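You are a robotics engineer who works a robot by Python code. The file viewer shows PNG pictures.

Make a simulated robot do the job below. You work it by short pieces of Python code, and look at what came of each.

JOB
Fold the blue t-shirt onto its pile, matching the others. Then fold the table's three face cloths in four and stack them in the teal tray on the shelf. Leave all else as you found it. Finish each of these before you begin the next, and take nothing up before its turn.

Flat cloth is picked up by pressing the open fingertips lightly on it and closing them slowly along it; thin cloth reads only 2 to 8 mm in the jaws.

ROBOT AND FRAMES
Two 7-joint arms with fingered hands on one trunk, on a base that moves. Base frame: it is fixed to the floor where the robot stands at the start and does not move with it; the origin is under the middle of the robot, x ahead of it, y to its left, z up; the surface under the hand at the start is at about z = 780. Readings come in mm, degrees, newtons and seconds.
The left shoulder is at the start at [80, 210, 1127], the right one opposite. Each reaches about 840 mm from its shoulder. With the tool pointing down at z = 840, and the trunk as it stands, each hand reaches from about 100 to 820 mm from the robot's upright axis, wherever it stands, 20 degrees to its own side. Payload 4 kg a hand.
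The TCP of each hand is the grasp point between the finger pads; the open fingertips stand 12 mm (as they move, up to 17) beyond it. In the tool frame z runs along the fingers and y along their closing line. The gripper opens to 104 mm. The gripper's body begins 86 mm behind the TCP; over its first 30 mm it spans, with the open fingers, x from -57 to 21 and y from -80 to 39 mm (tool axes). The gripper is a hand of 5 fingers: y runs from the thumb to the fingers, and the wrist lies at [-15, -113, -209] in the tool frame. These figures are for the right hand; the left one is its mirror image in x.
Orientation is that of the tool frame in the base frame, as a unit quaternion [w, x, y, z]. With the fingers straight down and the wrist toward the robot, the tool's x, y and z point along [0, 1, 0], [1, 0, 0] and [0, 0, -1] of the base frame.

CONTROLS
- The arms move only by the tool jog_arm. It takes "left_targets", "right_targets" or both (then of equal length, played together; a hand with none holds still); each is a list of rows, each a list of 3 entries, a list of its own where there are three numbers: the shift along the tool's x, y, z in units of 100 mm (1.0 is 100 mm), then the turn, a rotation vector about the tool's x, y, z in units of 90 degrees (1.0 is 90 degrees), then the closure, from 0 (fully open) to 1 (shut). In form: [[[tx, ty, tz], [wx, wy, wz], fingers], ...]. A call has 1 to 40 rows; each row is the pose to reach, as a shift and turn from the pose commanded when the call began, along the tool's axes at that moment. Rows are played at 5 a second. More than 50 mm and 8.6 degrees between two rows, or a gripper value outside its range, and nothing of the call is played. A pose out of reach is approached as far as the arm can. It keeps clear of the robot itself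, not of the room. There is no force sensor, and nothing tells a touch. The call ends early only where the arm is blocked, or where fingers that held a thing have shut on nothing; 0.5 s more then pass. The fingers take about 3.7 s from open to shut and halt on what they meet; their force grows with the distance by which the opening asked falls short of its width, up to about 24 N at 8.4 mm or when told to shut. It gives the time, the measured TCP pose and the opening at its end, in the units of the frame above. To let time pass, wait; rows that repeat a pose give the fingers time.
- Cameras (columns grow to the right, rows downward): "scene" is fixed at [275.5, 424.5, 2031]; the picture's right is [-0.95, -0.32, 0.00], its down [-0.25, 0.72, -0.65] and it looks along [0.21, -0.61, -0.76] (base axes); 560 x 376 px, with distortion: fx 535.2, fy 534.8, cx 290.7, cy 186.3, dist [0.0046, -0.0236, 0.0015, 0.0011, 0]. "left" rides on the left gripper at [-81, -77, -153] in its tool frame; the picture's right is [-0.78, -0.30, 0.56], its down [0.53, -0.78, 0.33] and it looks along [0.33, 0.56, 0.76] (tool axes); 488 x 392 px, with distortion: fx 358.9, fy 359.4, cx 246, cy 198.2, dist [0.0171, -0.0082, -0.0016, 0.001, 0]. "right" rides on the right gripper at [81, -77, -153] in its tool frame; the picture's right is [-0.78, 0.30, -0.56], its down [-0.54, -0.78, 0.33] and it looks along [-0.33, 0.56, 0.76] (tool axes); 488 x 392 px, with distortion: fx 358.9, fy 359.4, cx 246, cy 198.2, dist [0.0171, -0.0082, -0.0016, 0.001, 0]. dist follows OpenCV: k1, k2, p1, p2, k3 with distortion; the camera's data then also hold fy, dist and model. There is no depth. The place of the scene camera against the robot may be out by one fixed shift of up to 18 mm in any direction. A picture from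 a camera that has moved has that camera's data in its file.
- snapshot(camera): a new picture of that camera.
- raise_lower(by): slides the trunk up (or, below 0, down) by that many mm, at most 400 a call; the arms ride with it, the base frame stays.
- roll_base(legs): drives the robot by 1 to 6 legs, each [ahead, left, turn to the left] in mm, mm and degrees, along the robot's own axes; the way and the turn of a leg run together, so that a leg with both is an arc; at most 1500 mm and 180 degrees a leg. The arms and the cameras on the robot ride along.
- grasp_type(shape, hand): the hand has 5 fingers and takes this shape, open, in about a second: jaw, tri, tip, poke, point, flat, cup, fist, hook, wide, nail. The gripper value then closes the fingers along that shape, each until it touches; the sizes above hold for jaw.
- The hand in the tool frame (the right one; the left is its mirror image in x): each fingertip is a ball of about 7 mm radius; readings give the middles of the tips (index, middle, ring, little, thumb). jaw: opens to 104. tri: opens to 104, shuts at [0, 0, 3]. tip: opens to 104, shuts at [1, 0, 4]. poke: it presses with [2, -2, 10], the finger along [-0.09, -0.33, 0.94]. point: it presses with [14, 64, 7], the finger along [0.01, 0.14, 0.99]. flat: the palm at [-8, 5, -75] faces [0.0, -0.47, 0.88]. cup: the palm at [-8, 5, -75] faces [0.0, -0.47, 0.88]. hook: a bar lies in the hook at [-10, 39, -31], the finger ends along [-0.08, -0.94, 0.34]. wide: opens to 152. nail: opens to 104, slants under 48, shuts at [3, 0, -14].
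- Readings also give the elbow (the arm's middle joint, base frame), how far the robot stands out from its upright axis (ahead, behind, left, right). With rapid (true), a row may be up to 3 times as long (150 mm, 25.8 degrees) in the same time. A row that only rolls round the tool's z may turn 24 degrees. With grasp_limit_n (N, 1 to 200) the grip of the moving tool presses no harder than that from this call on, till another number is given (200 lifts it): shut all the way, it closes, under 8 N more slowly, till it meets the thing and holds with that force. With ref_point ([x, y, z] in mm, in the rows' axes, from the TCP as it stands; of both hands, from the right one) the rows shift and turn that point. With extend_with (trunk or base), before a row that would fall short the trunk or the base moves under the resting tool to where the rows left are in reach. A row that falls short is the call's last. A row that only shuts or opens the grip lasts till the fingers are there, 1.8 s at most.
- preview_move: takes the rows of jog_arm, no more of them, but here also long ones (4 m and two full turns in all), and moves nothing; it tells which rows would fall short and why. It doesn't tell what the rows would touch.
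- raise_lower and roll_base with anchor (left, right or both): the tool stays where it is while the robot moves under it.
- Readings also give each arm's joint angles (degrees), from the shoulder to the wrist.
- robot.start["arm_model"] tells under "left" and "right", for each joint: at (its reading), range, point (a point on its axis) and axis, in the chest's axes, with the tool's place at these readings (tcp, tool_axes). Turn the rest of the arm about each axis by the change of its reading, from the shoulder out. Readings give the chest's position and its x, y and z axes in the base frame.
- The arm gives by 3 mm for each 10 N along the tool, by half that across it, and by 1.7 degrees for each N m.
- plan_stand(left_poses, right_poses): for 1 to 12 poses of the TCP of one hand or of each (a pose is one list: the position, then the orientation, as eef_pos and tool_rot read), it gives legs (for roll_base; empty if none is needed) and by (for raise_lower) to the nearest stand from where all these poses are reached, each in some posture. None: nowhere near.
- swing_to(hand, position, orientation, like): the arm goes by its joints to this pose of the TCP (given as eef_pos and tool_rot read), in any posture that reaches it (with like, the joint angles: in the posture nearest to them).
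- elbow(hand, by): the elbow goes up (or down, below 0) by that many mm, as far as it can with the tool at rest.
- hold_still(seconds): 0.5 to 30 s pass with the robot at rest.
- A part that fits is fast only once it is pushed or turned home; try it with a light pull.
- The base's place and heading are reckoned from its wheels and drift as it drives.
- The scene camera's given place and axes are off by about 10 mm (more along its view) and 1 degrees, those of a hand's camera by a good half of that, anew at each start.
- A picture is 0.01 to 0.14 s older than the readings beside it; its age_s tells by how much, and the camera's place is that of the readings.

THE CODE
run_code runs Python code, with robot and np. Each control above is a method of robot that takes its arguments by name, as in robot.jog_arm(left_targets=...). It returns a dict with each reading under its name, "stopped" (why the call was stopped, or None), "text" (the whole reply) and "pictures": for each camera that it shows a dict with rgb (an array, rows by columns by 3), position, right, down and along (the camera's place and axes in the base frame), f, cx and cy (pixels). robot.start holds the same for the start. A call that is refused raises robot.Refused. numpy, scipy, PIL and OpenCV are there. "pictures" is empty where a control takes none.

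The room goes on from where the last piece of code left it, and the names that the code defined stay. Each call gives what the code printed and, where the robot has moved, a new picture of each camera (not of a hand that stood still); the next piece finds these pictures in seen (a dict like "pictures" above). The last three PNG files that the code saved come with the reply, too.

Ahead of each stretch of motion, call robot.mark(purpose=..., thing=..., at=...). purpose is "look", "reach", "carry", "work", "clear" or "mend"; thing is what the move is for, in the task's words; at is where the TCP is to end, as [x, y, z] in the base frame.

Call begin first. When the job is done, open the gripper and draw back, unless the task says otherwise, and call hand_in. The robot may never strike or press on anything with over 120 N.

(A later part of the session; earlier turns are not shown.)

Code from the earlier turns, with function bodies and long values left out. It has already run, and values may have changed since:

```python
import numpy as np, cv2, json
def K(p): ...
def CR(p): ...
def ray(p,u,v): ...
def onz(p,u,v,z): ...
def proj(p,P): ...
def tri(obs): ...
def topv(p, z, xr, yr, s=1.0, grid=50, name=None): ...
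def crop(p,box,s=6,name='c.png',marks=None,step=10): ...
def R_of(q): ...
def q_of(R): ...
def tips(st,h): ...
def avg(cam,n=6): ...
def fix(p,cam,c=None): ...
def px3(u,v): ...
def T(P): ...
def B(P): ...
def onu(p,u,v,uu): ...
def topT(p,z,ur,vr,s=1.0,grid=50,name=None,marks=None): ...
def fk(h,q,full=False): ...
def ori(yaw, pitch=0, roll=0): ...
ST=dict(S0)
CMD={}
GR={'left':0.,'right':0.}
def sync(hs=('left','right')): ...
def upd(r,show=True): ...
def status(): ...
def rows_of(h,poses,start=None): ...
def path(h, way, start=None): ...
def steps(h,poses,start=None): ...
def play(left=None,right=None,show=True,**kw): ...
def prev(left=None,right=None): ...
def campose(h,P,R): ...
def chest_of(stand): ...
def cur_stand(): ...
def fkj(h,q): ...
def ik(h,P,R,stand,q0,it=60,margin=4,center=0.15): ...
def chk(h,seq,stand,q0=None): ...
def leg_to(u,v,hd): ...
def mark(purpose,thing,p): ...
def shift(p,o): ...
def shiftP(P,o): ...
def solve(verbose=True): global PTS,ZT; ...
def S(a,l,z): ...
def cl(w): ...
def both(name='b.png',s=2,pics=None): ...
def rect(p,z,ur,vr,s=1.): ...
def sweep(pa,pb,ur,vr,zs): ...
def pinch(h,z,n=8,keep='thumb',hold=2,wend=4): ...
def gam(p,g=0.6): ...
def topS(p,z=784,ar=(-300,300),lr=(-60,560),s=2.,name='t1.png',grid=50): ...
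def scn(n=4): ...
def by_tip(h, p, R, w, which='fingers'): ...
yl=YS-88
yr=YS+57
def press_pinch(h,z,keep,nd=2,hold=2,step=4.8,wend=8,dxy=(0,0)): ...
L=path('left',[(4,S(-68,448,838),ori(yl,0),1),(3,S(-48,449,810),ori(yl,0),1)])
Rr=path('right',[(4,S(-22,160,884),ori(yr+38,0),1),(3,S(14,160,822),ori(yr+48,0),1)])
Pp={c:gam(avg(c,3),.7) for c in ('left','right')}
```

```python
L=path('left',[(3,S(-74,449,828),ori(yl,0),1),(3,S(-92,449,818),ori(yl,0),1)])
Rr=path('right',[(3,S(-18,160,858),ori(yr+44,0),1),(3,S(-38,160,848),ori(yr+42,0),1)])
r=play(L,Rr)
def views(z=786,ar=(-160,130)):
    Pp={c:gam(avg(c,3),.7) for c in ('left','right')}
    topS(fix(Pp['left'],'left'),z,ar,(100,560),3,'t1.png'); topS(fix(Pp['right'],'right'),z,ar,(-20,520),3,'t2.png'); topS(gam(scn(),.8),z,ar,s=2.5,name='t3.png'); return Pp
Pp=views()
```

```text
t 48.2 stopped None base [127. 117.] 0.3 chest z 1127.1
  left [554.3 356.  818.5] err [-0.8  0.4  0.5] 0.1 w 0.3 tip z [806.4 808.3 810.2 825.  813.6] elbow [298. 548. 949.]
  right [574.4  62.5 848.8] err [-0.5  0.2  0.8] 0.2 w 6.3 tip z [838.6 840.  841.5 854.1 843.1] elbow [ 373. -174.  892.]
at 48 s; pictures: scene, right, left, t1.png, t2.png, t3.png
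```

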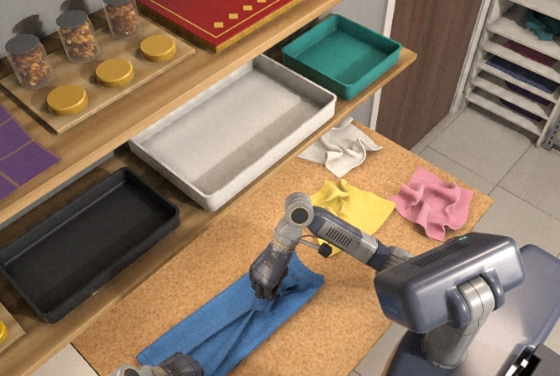

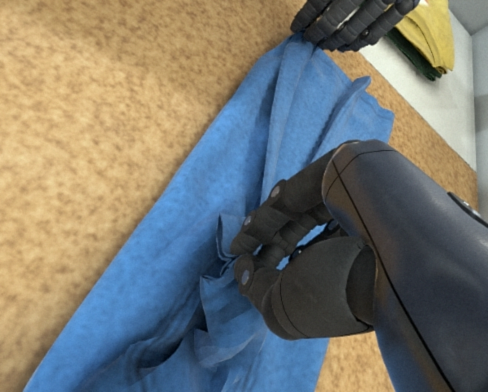

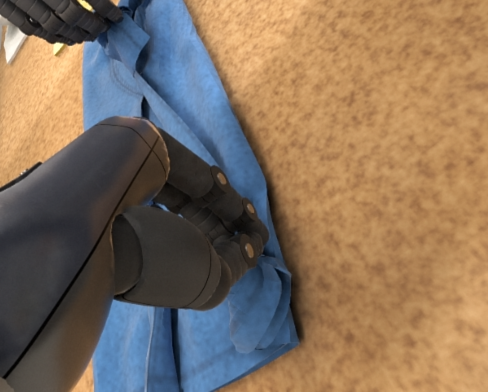

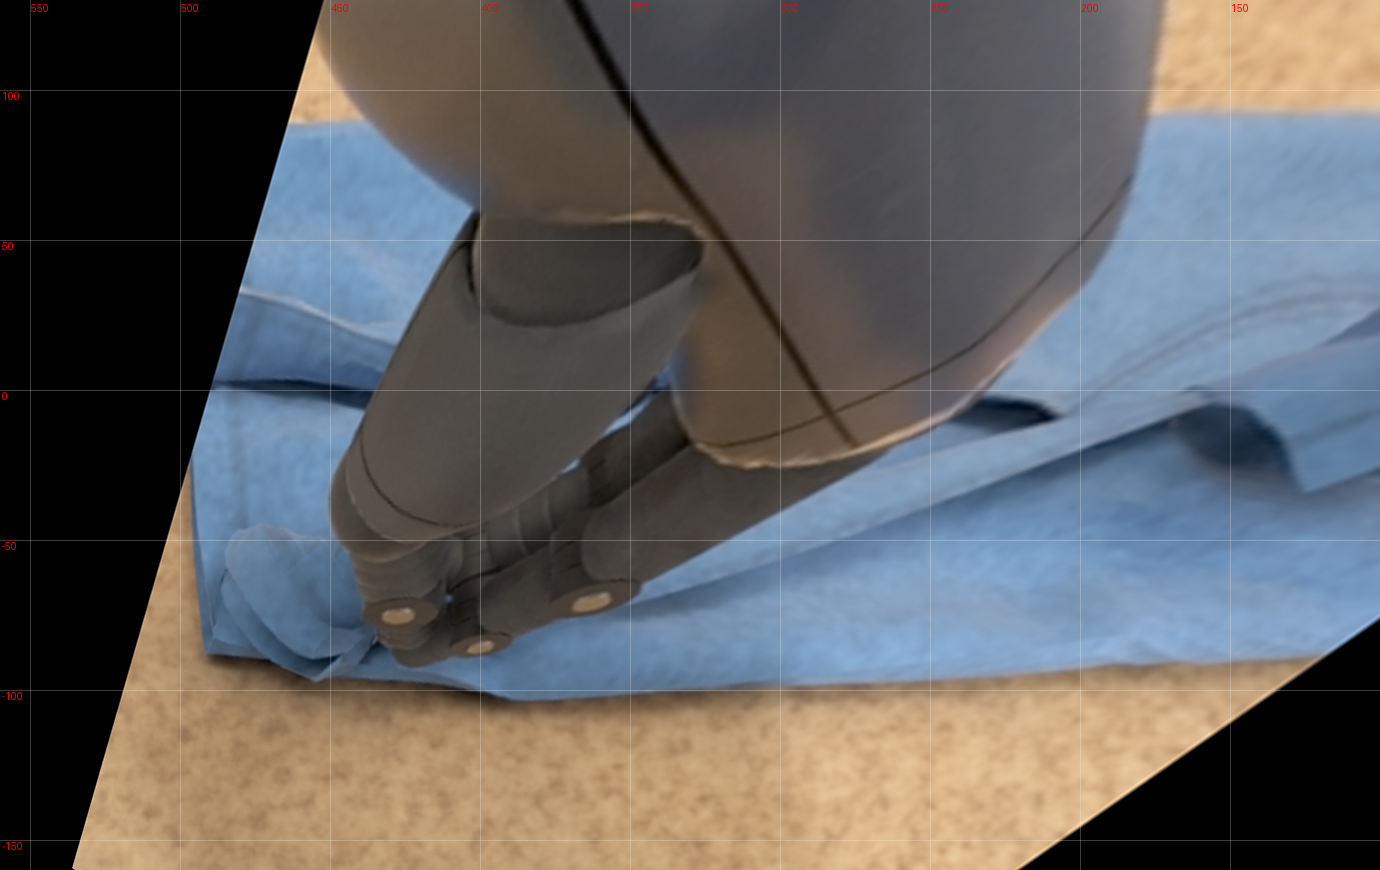

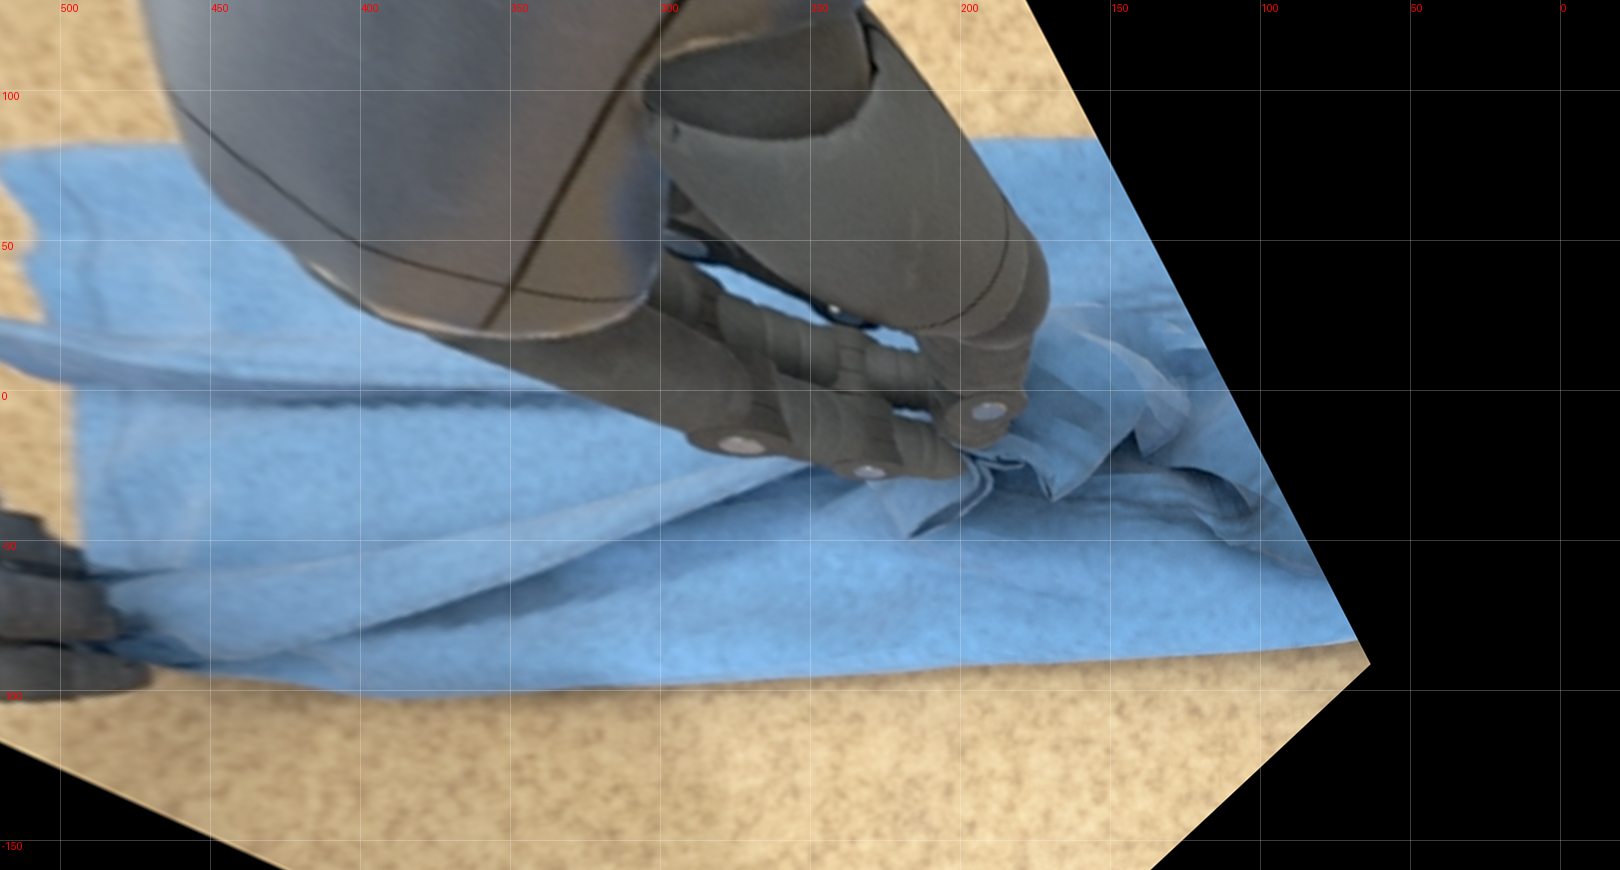

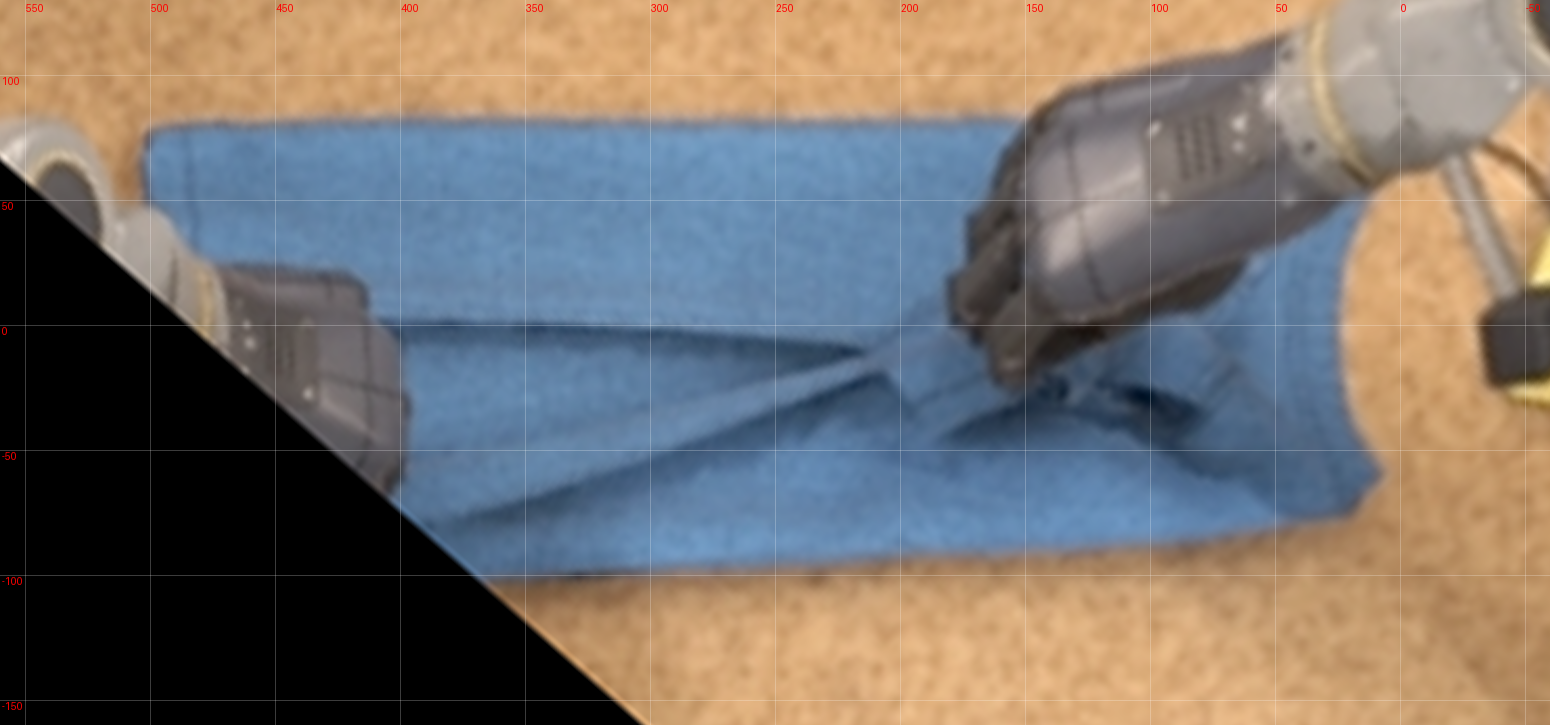

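```python
mark('mend','blue t-shirt, near fold',S(-20,162,815))
L=path('left',[(3,S(-112,448,830),ori(yl,0),1),(4,S(-146,446,812),ori(yl,0),1)])
Rr=path('right',[(3,S(-118,162,892),ori(yr+28,0),1),(4,S(-212,162,832),ori(yr+14,0),1)])
print(steps('right',Rr))
r=play(L,Rr)
Pp=views(784,(-260,130))
```

```text
(np.float64(39.2), np.float64(4.7))
t 50.1 stopped None base [127. 117.] 0.3 chest z 1127.1
  left [500.2 359.7 812.5] err [-0.9  0.7  0.5] 0.2 w 0.3 tip z [800.4 802.3 804.2 819.1 807.6] elbow [248. 549. 930.]
  right [401.9  85.9 832.7] err [-0.4  1.2  0.7] 0.3 w 5.4 tip z [822.5 822.9 825.4 838.  827. ] elbow [162. -87. 830.]
at 51 s; pictures: scene, right, left, t1.png, t2.png, t3.png
```

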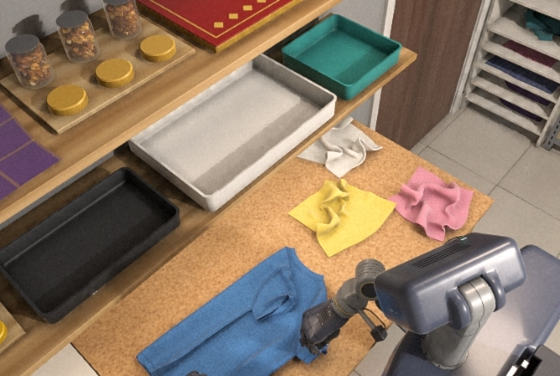

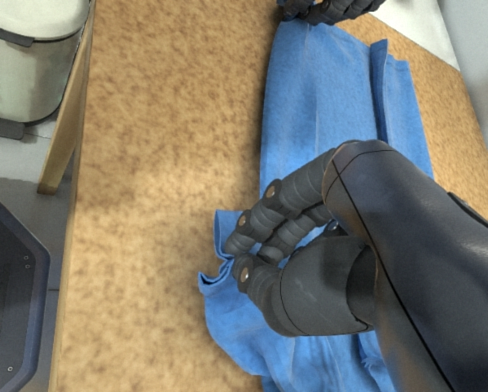

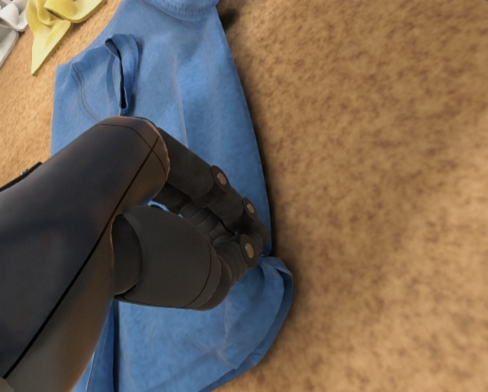

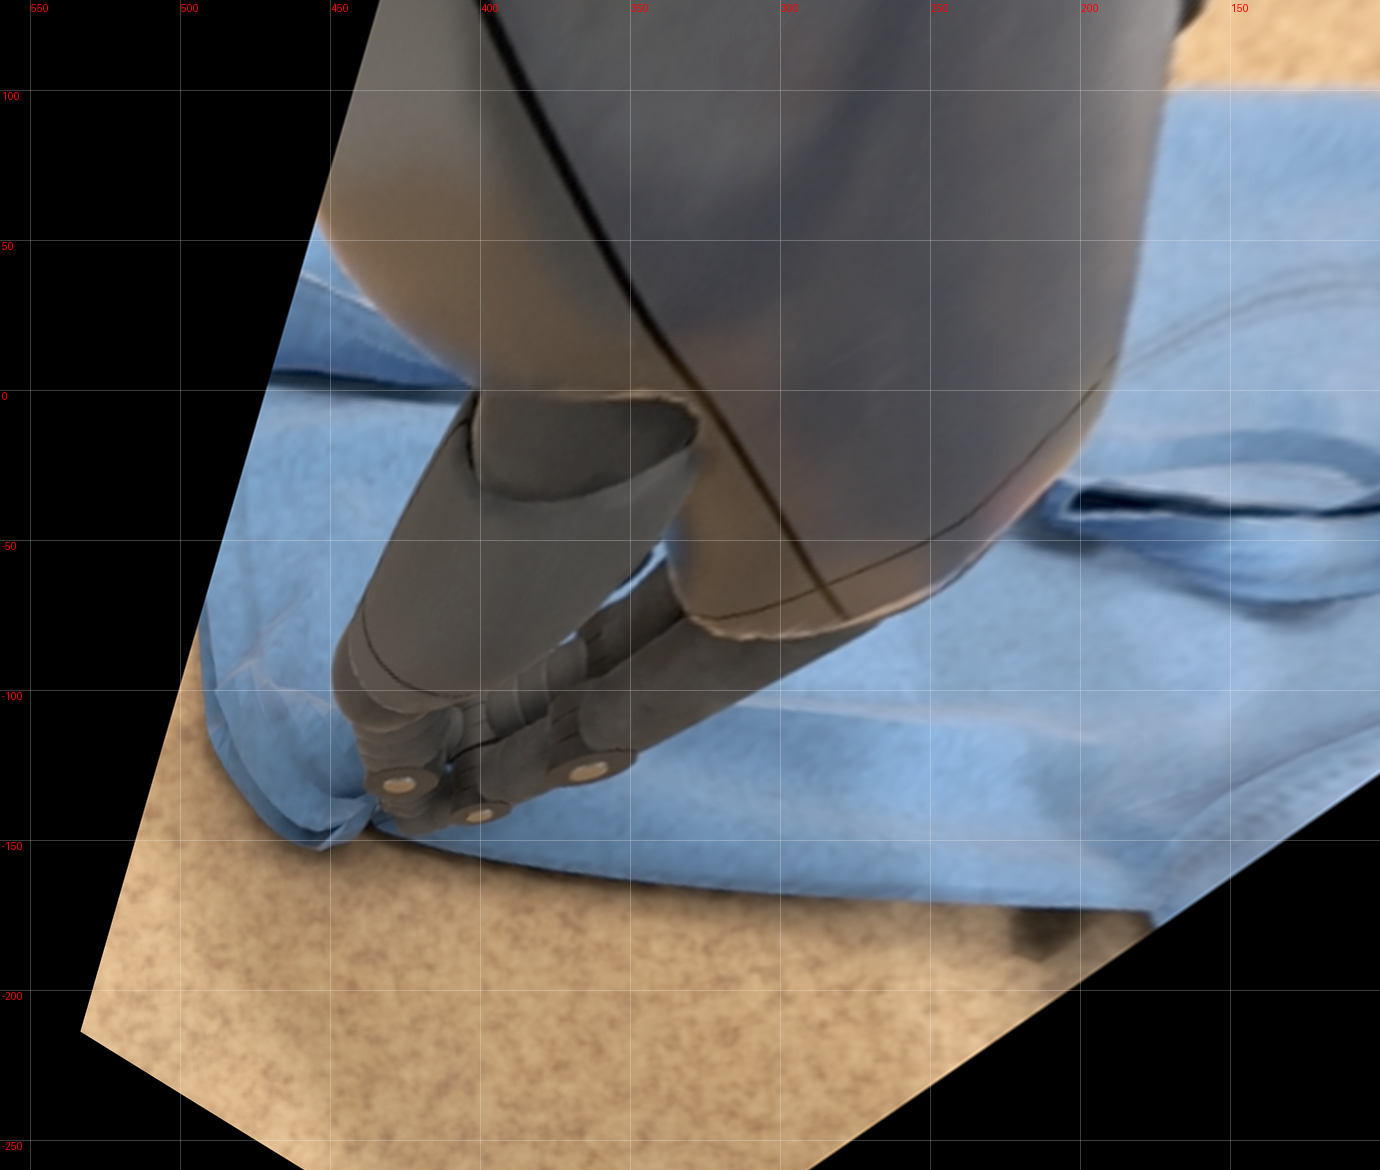

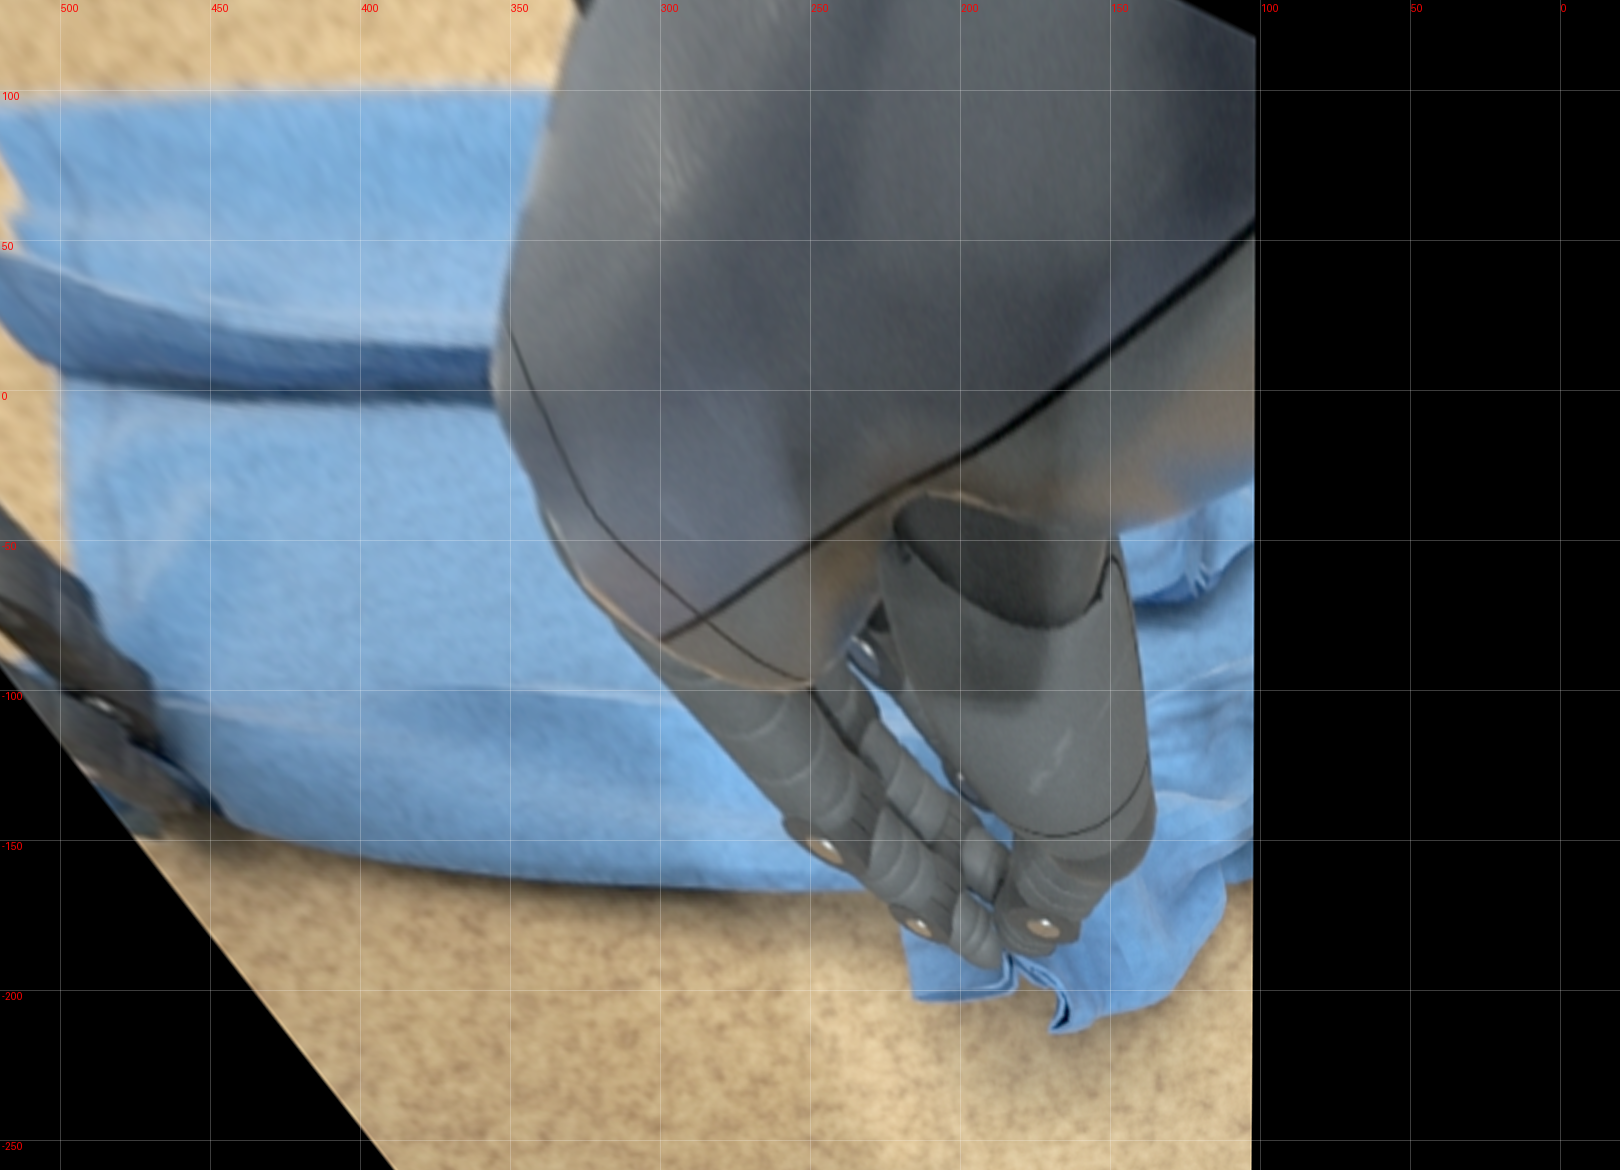

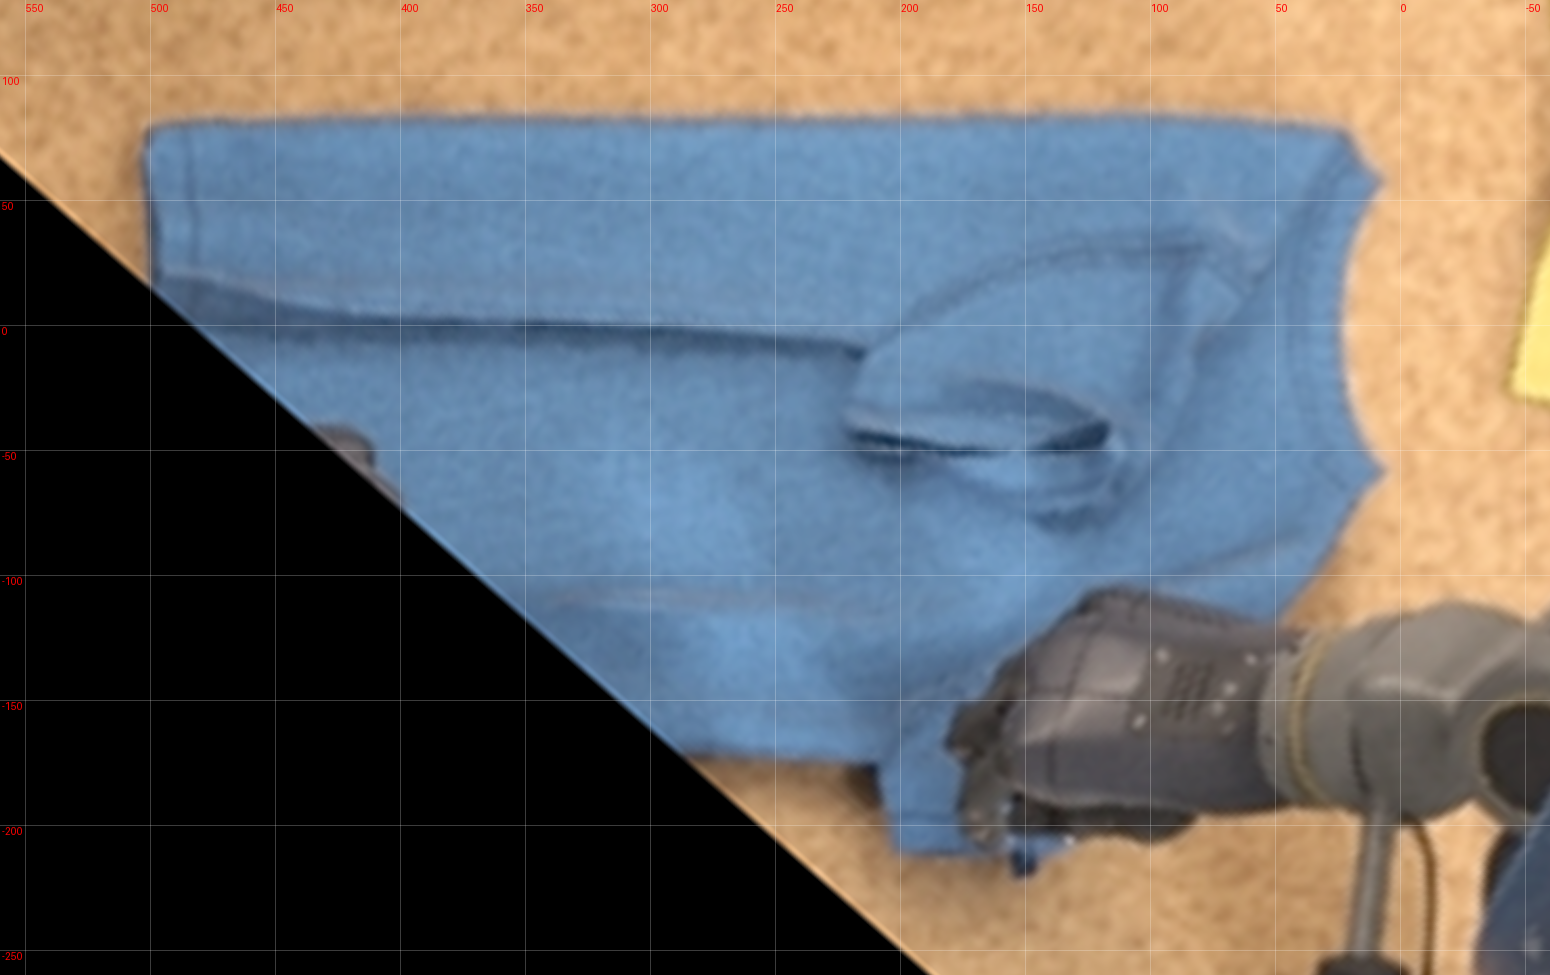

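```python
mark('work','blue t-shirt, fold the near side in',S(-22,157,818))
L=path('left',[(4,S(-112,444,830),ori(yl,0,-14),1),(3,S(-80,444,830),ori(yl,0,-27),1),(3,S(-58,445,816),ori(yl,0,-35),1)])
Rr=path('right',[(4,S(-130,156,868),ori(yr+28,0,14),1),(3,S(-62,155,856),ori(yr+38,0,27),1),(3,S(-22,157,822),ori(yr+44,0,35),1)])
print(steps('left',L),steps('right',Rr)); r=prev(L,Rr)
if 'every row' in r['text']:
    r=play(L,Rr); Pp=views(786,(-160,130))
```

```text
(np.float64(12.7), np.float64(4.3)) (np.float64(29.6), np.float64(5.5))
every row is in reach
left fingertips at the last pose, as now bent (base frame): [[664.0, 91.0, 816.0], [680.0, 88.0, 808.0], [695.0, 85.0, 800.0], [712.0, 74.0, 803.0], [673.0, 93.0, 819.0]]
right fingertips at the last pose, as now bent (base frame): [[563.0, -158.0, 822.0], [577.0, -166.0, 814.0], [590.0, -174.0, 807.0], [609.0, -178.0, 808.0], [568.0, -170.0, 823.0]]
t 53.4 stopped None base [127. 117.] 0.3 chest z 1127.1
  left [587.6 348.6 816.8] err [-0.8  0.9  0.8] 0.2 w 0.1 tip z [808.6 801.2 792.8 796.6 812.2] elbow [ 429.  488. 1014.]
  right [590.   58.6 822.9] err [-0.5  1.2  0.9] 0.4 w 3.1 tip z [816.6 807.1 800.4 801.5 816.6] elbow [ 448. -156.  962.]
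at 54 s; pictures: scene, right, left, t1.png, t2.png, t3.png
```

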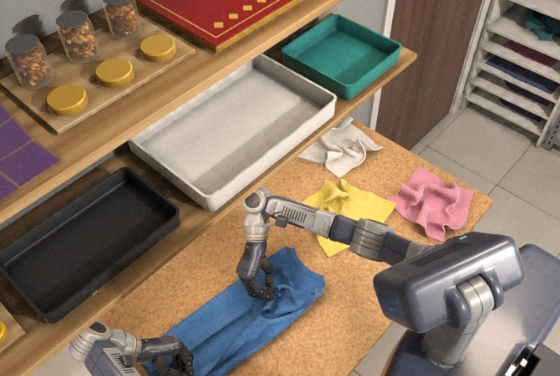

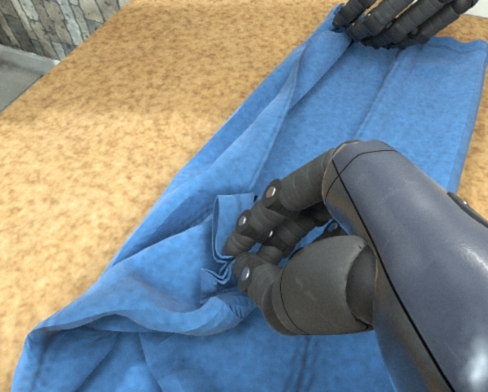

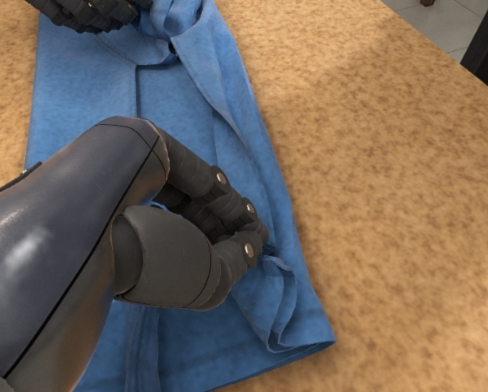

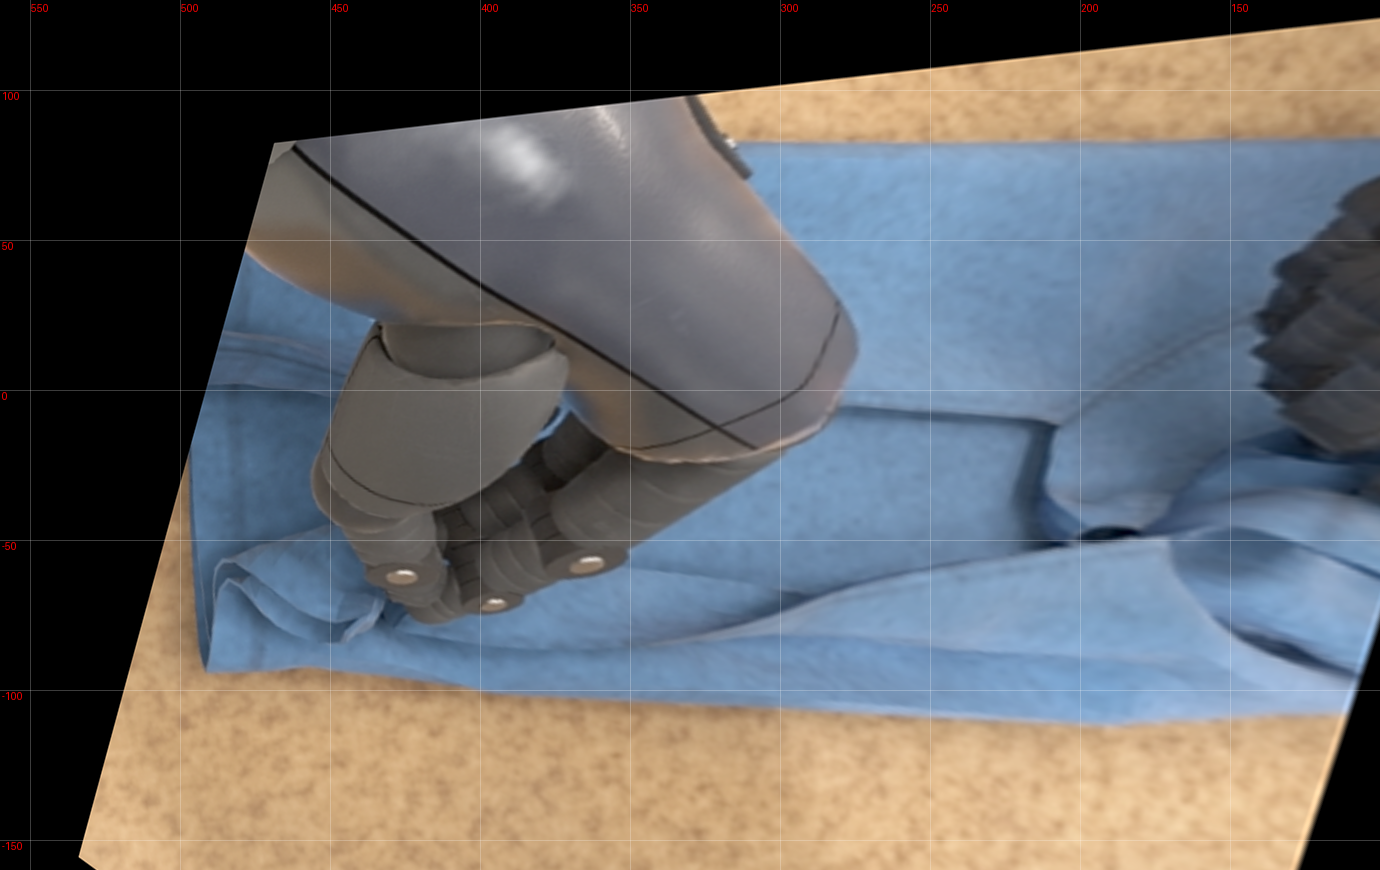

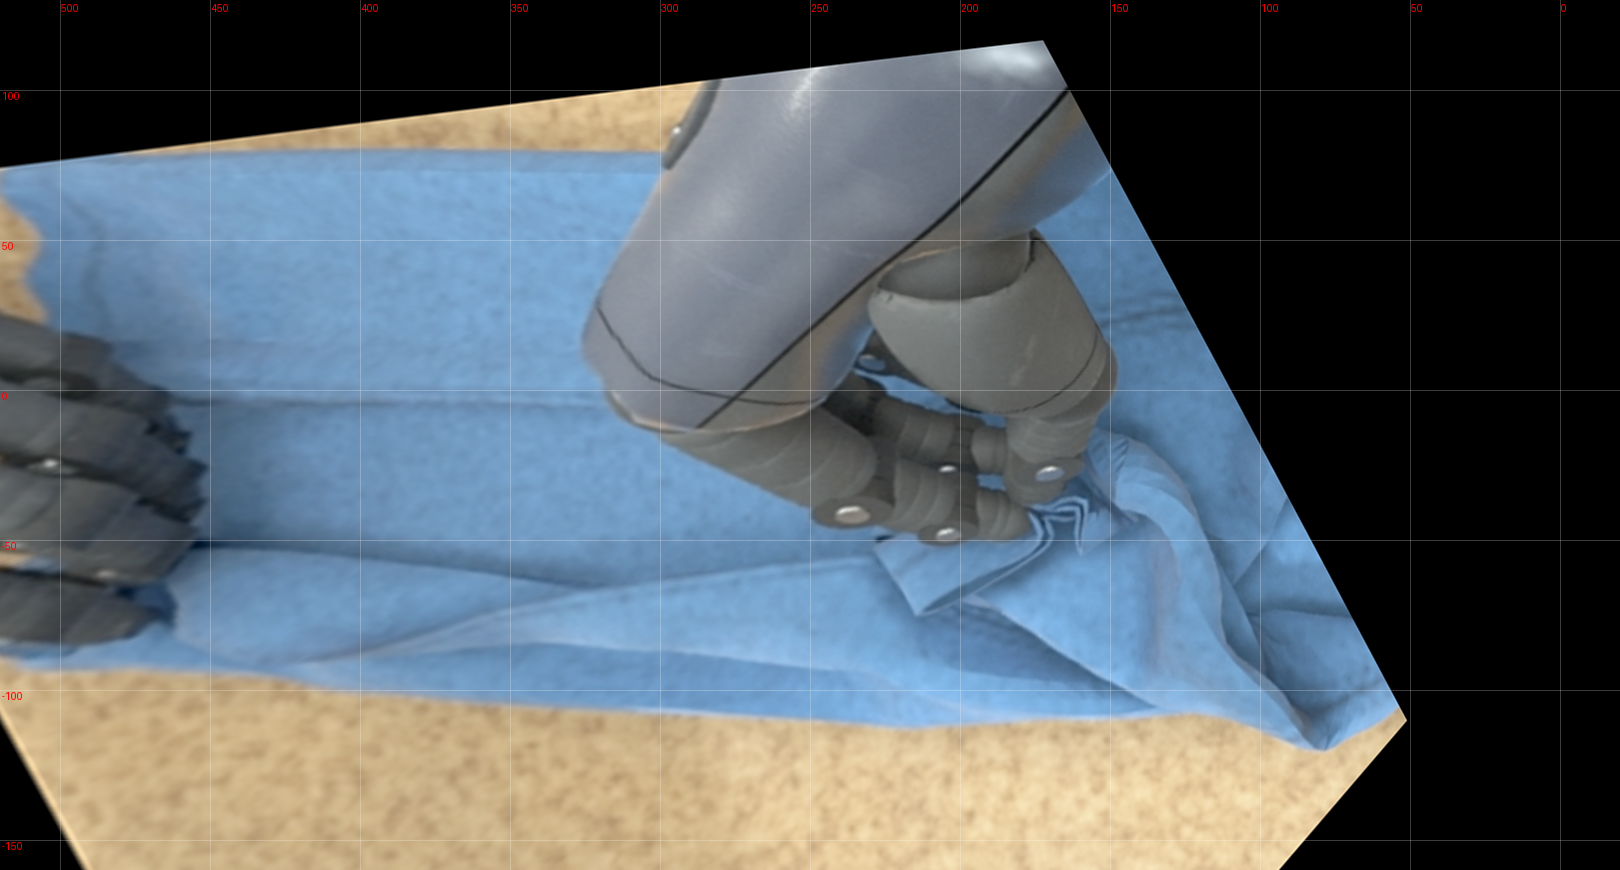

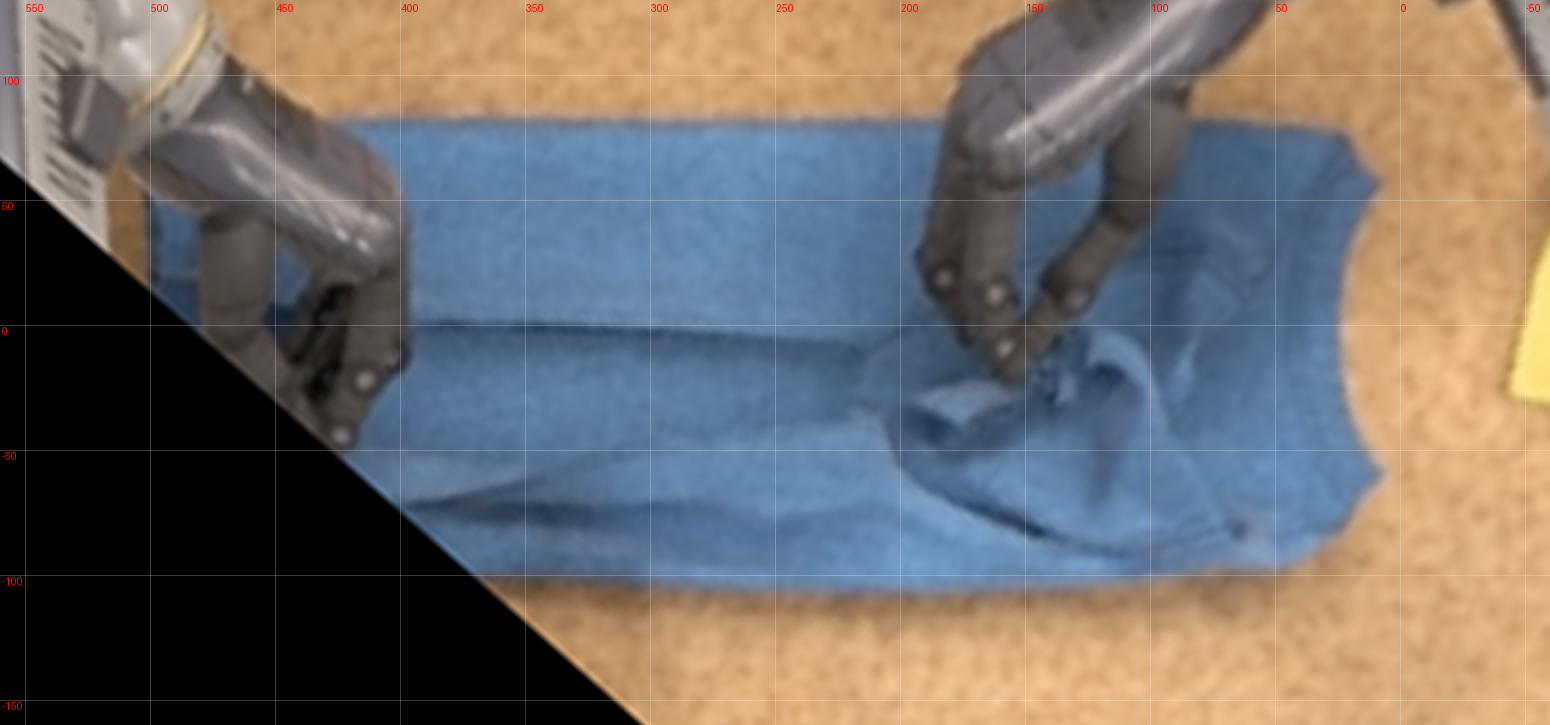

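```python
L=path('left',[(3,S(-46,448,812),ori(yl,0,-33),1),(6,S(-40,458,812),ori(yl,0,-30),cl(32)),(4,S(-18,466,845),ori(yl,0,-15),cl(52))])
Rr=path('right',[(3,S(0,156,817),ori(yr+46,0,33),1),(6,S(8,154,817),ori(yr+46,0,30),cl(32)),(4,S(36,152,855),ori(yr+42,0,15),cl(52))])
r=play(L,Rr); Pp=views(786,(-160,130))
```

```text
t 56.6 stopped None base [127. 117.] 0.3 chest z 1127.0
  left [630.3 364.3 845.6] err [-0.3  0.4  0.6] 0.3 w 50.5 tip z [836.4 832.7 831.2 838.7 835.1] elbow [ 409.  521. 1029.]
  right [646.4  46.3 856. ] err [-1.1  0.6  1. ] 0.3 w 49.9 tip z [847.1 841.8 841.2 849.2 846.9] elbow [ 450. -182.  978.]
at 57 s; pictures: scene, right, left, t1.png, t2.png, t3.png
```

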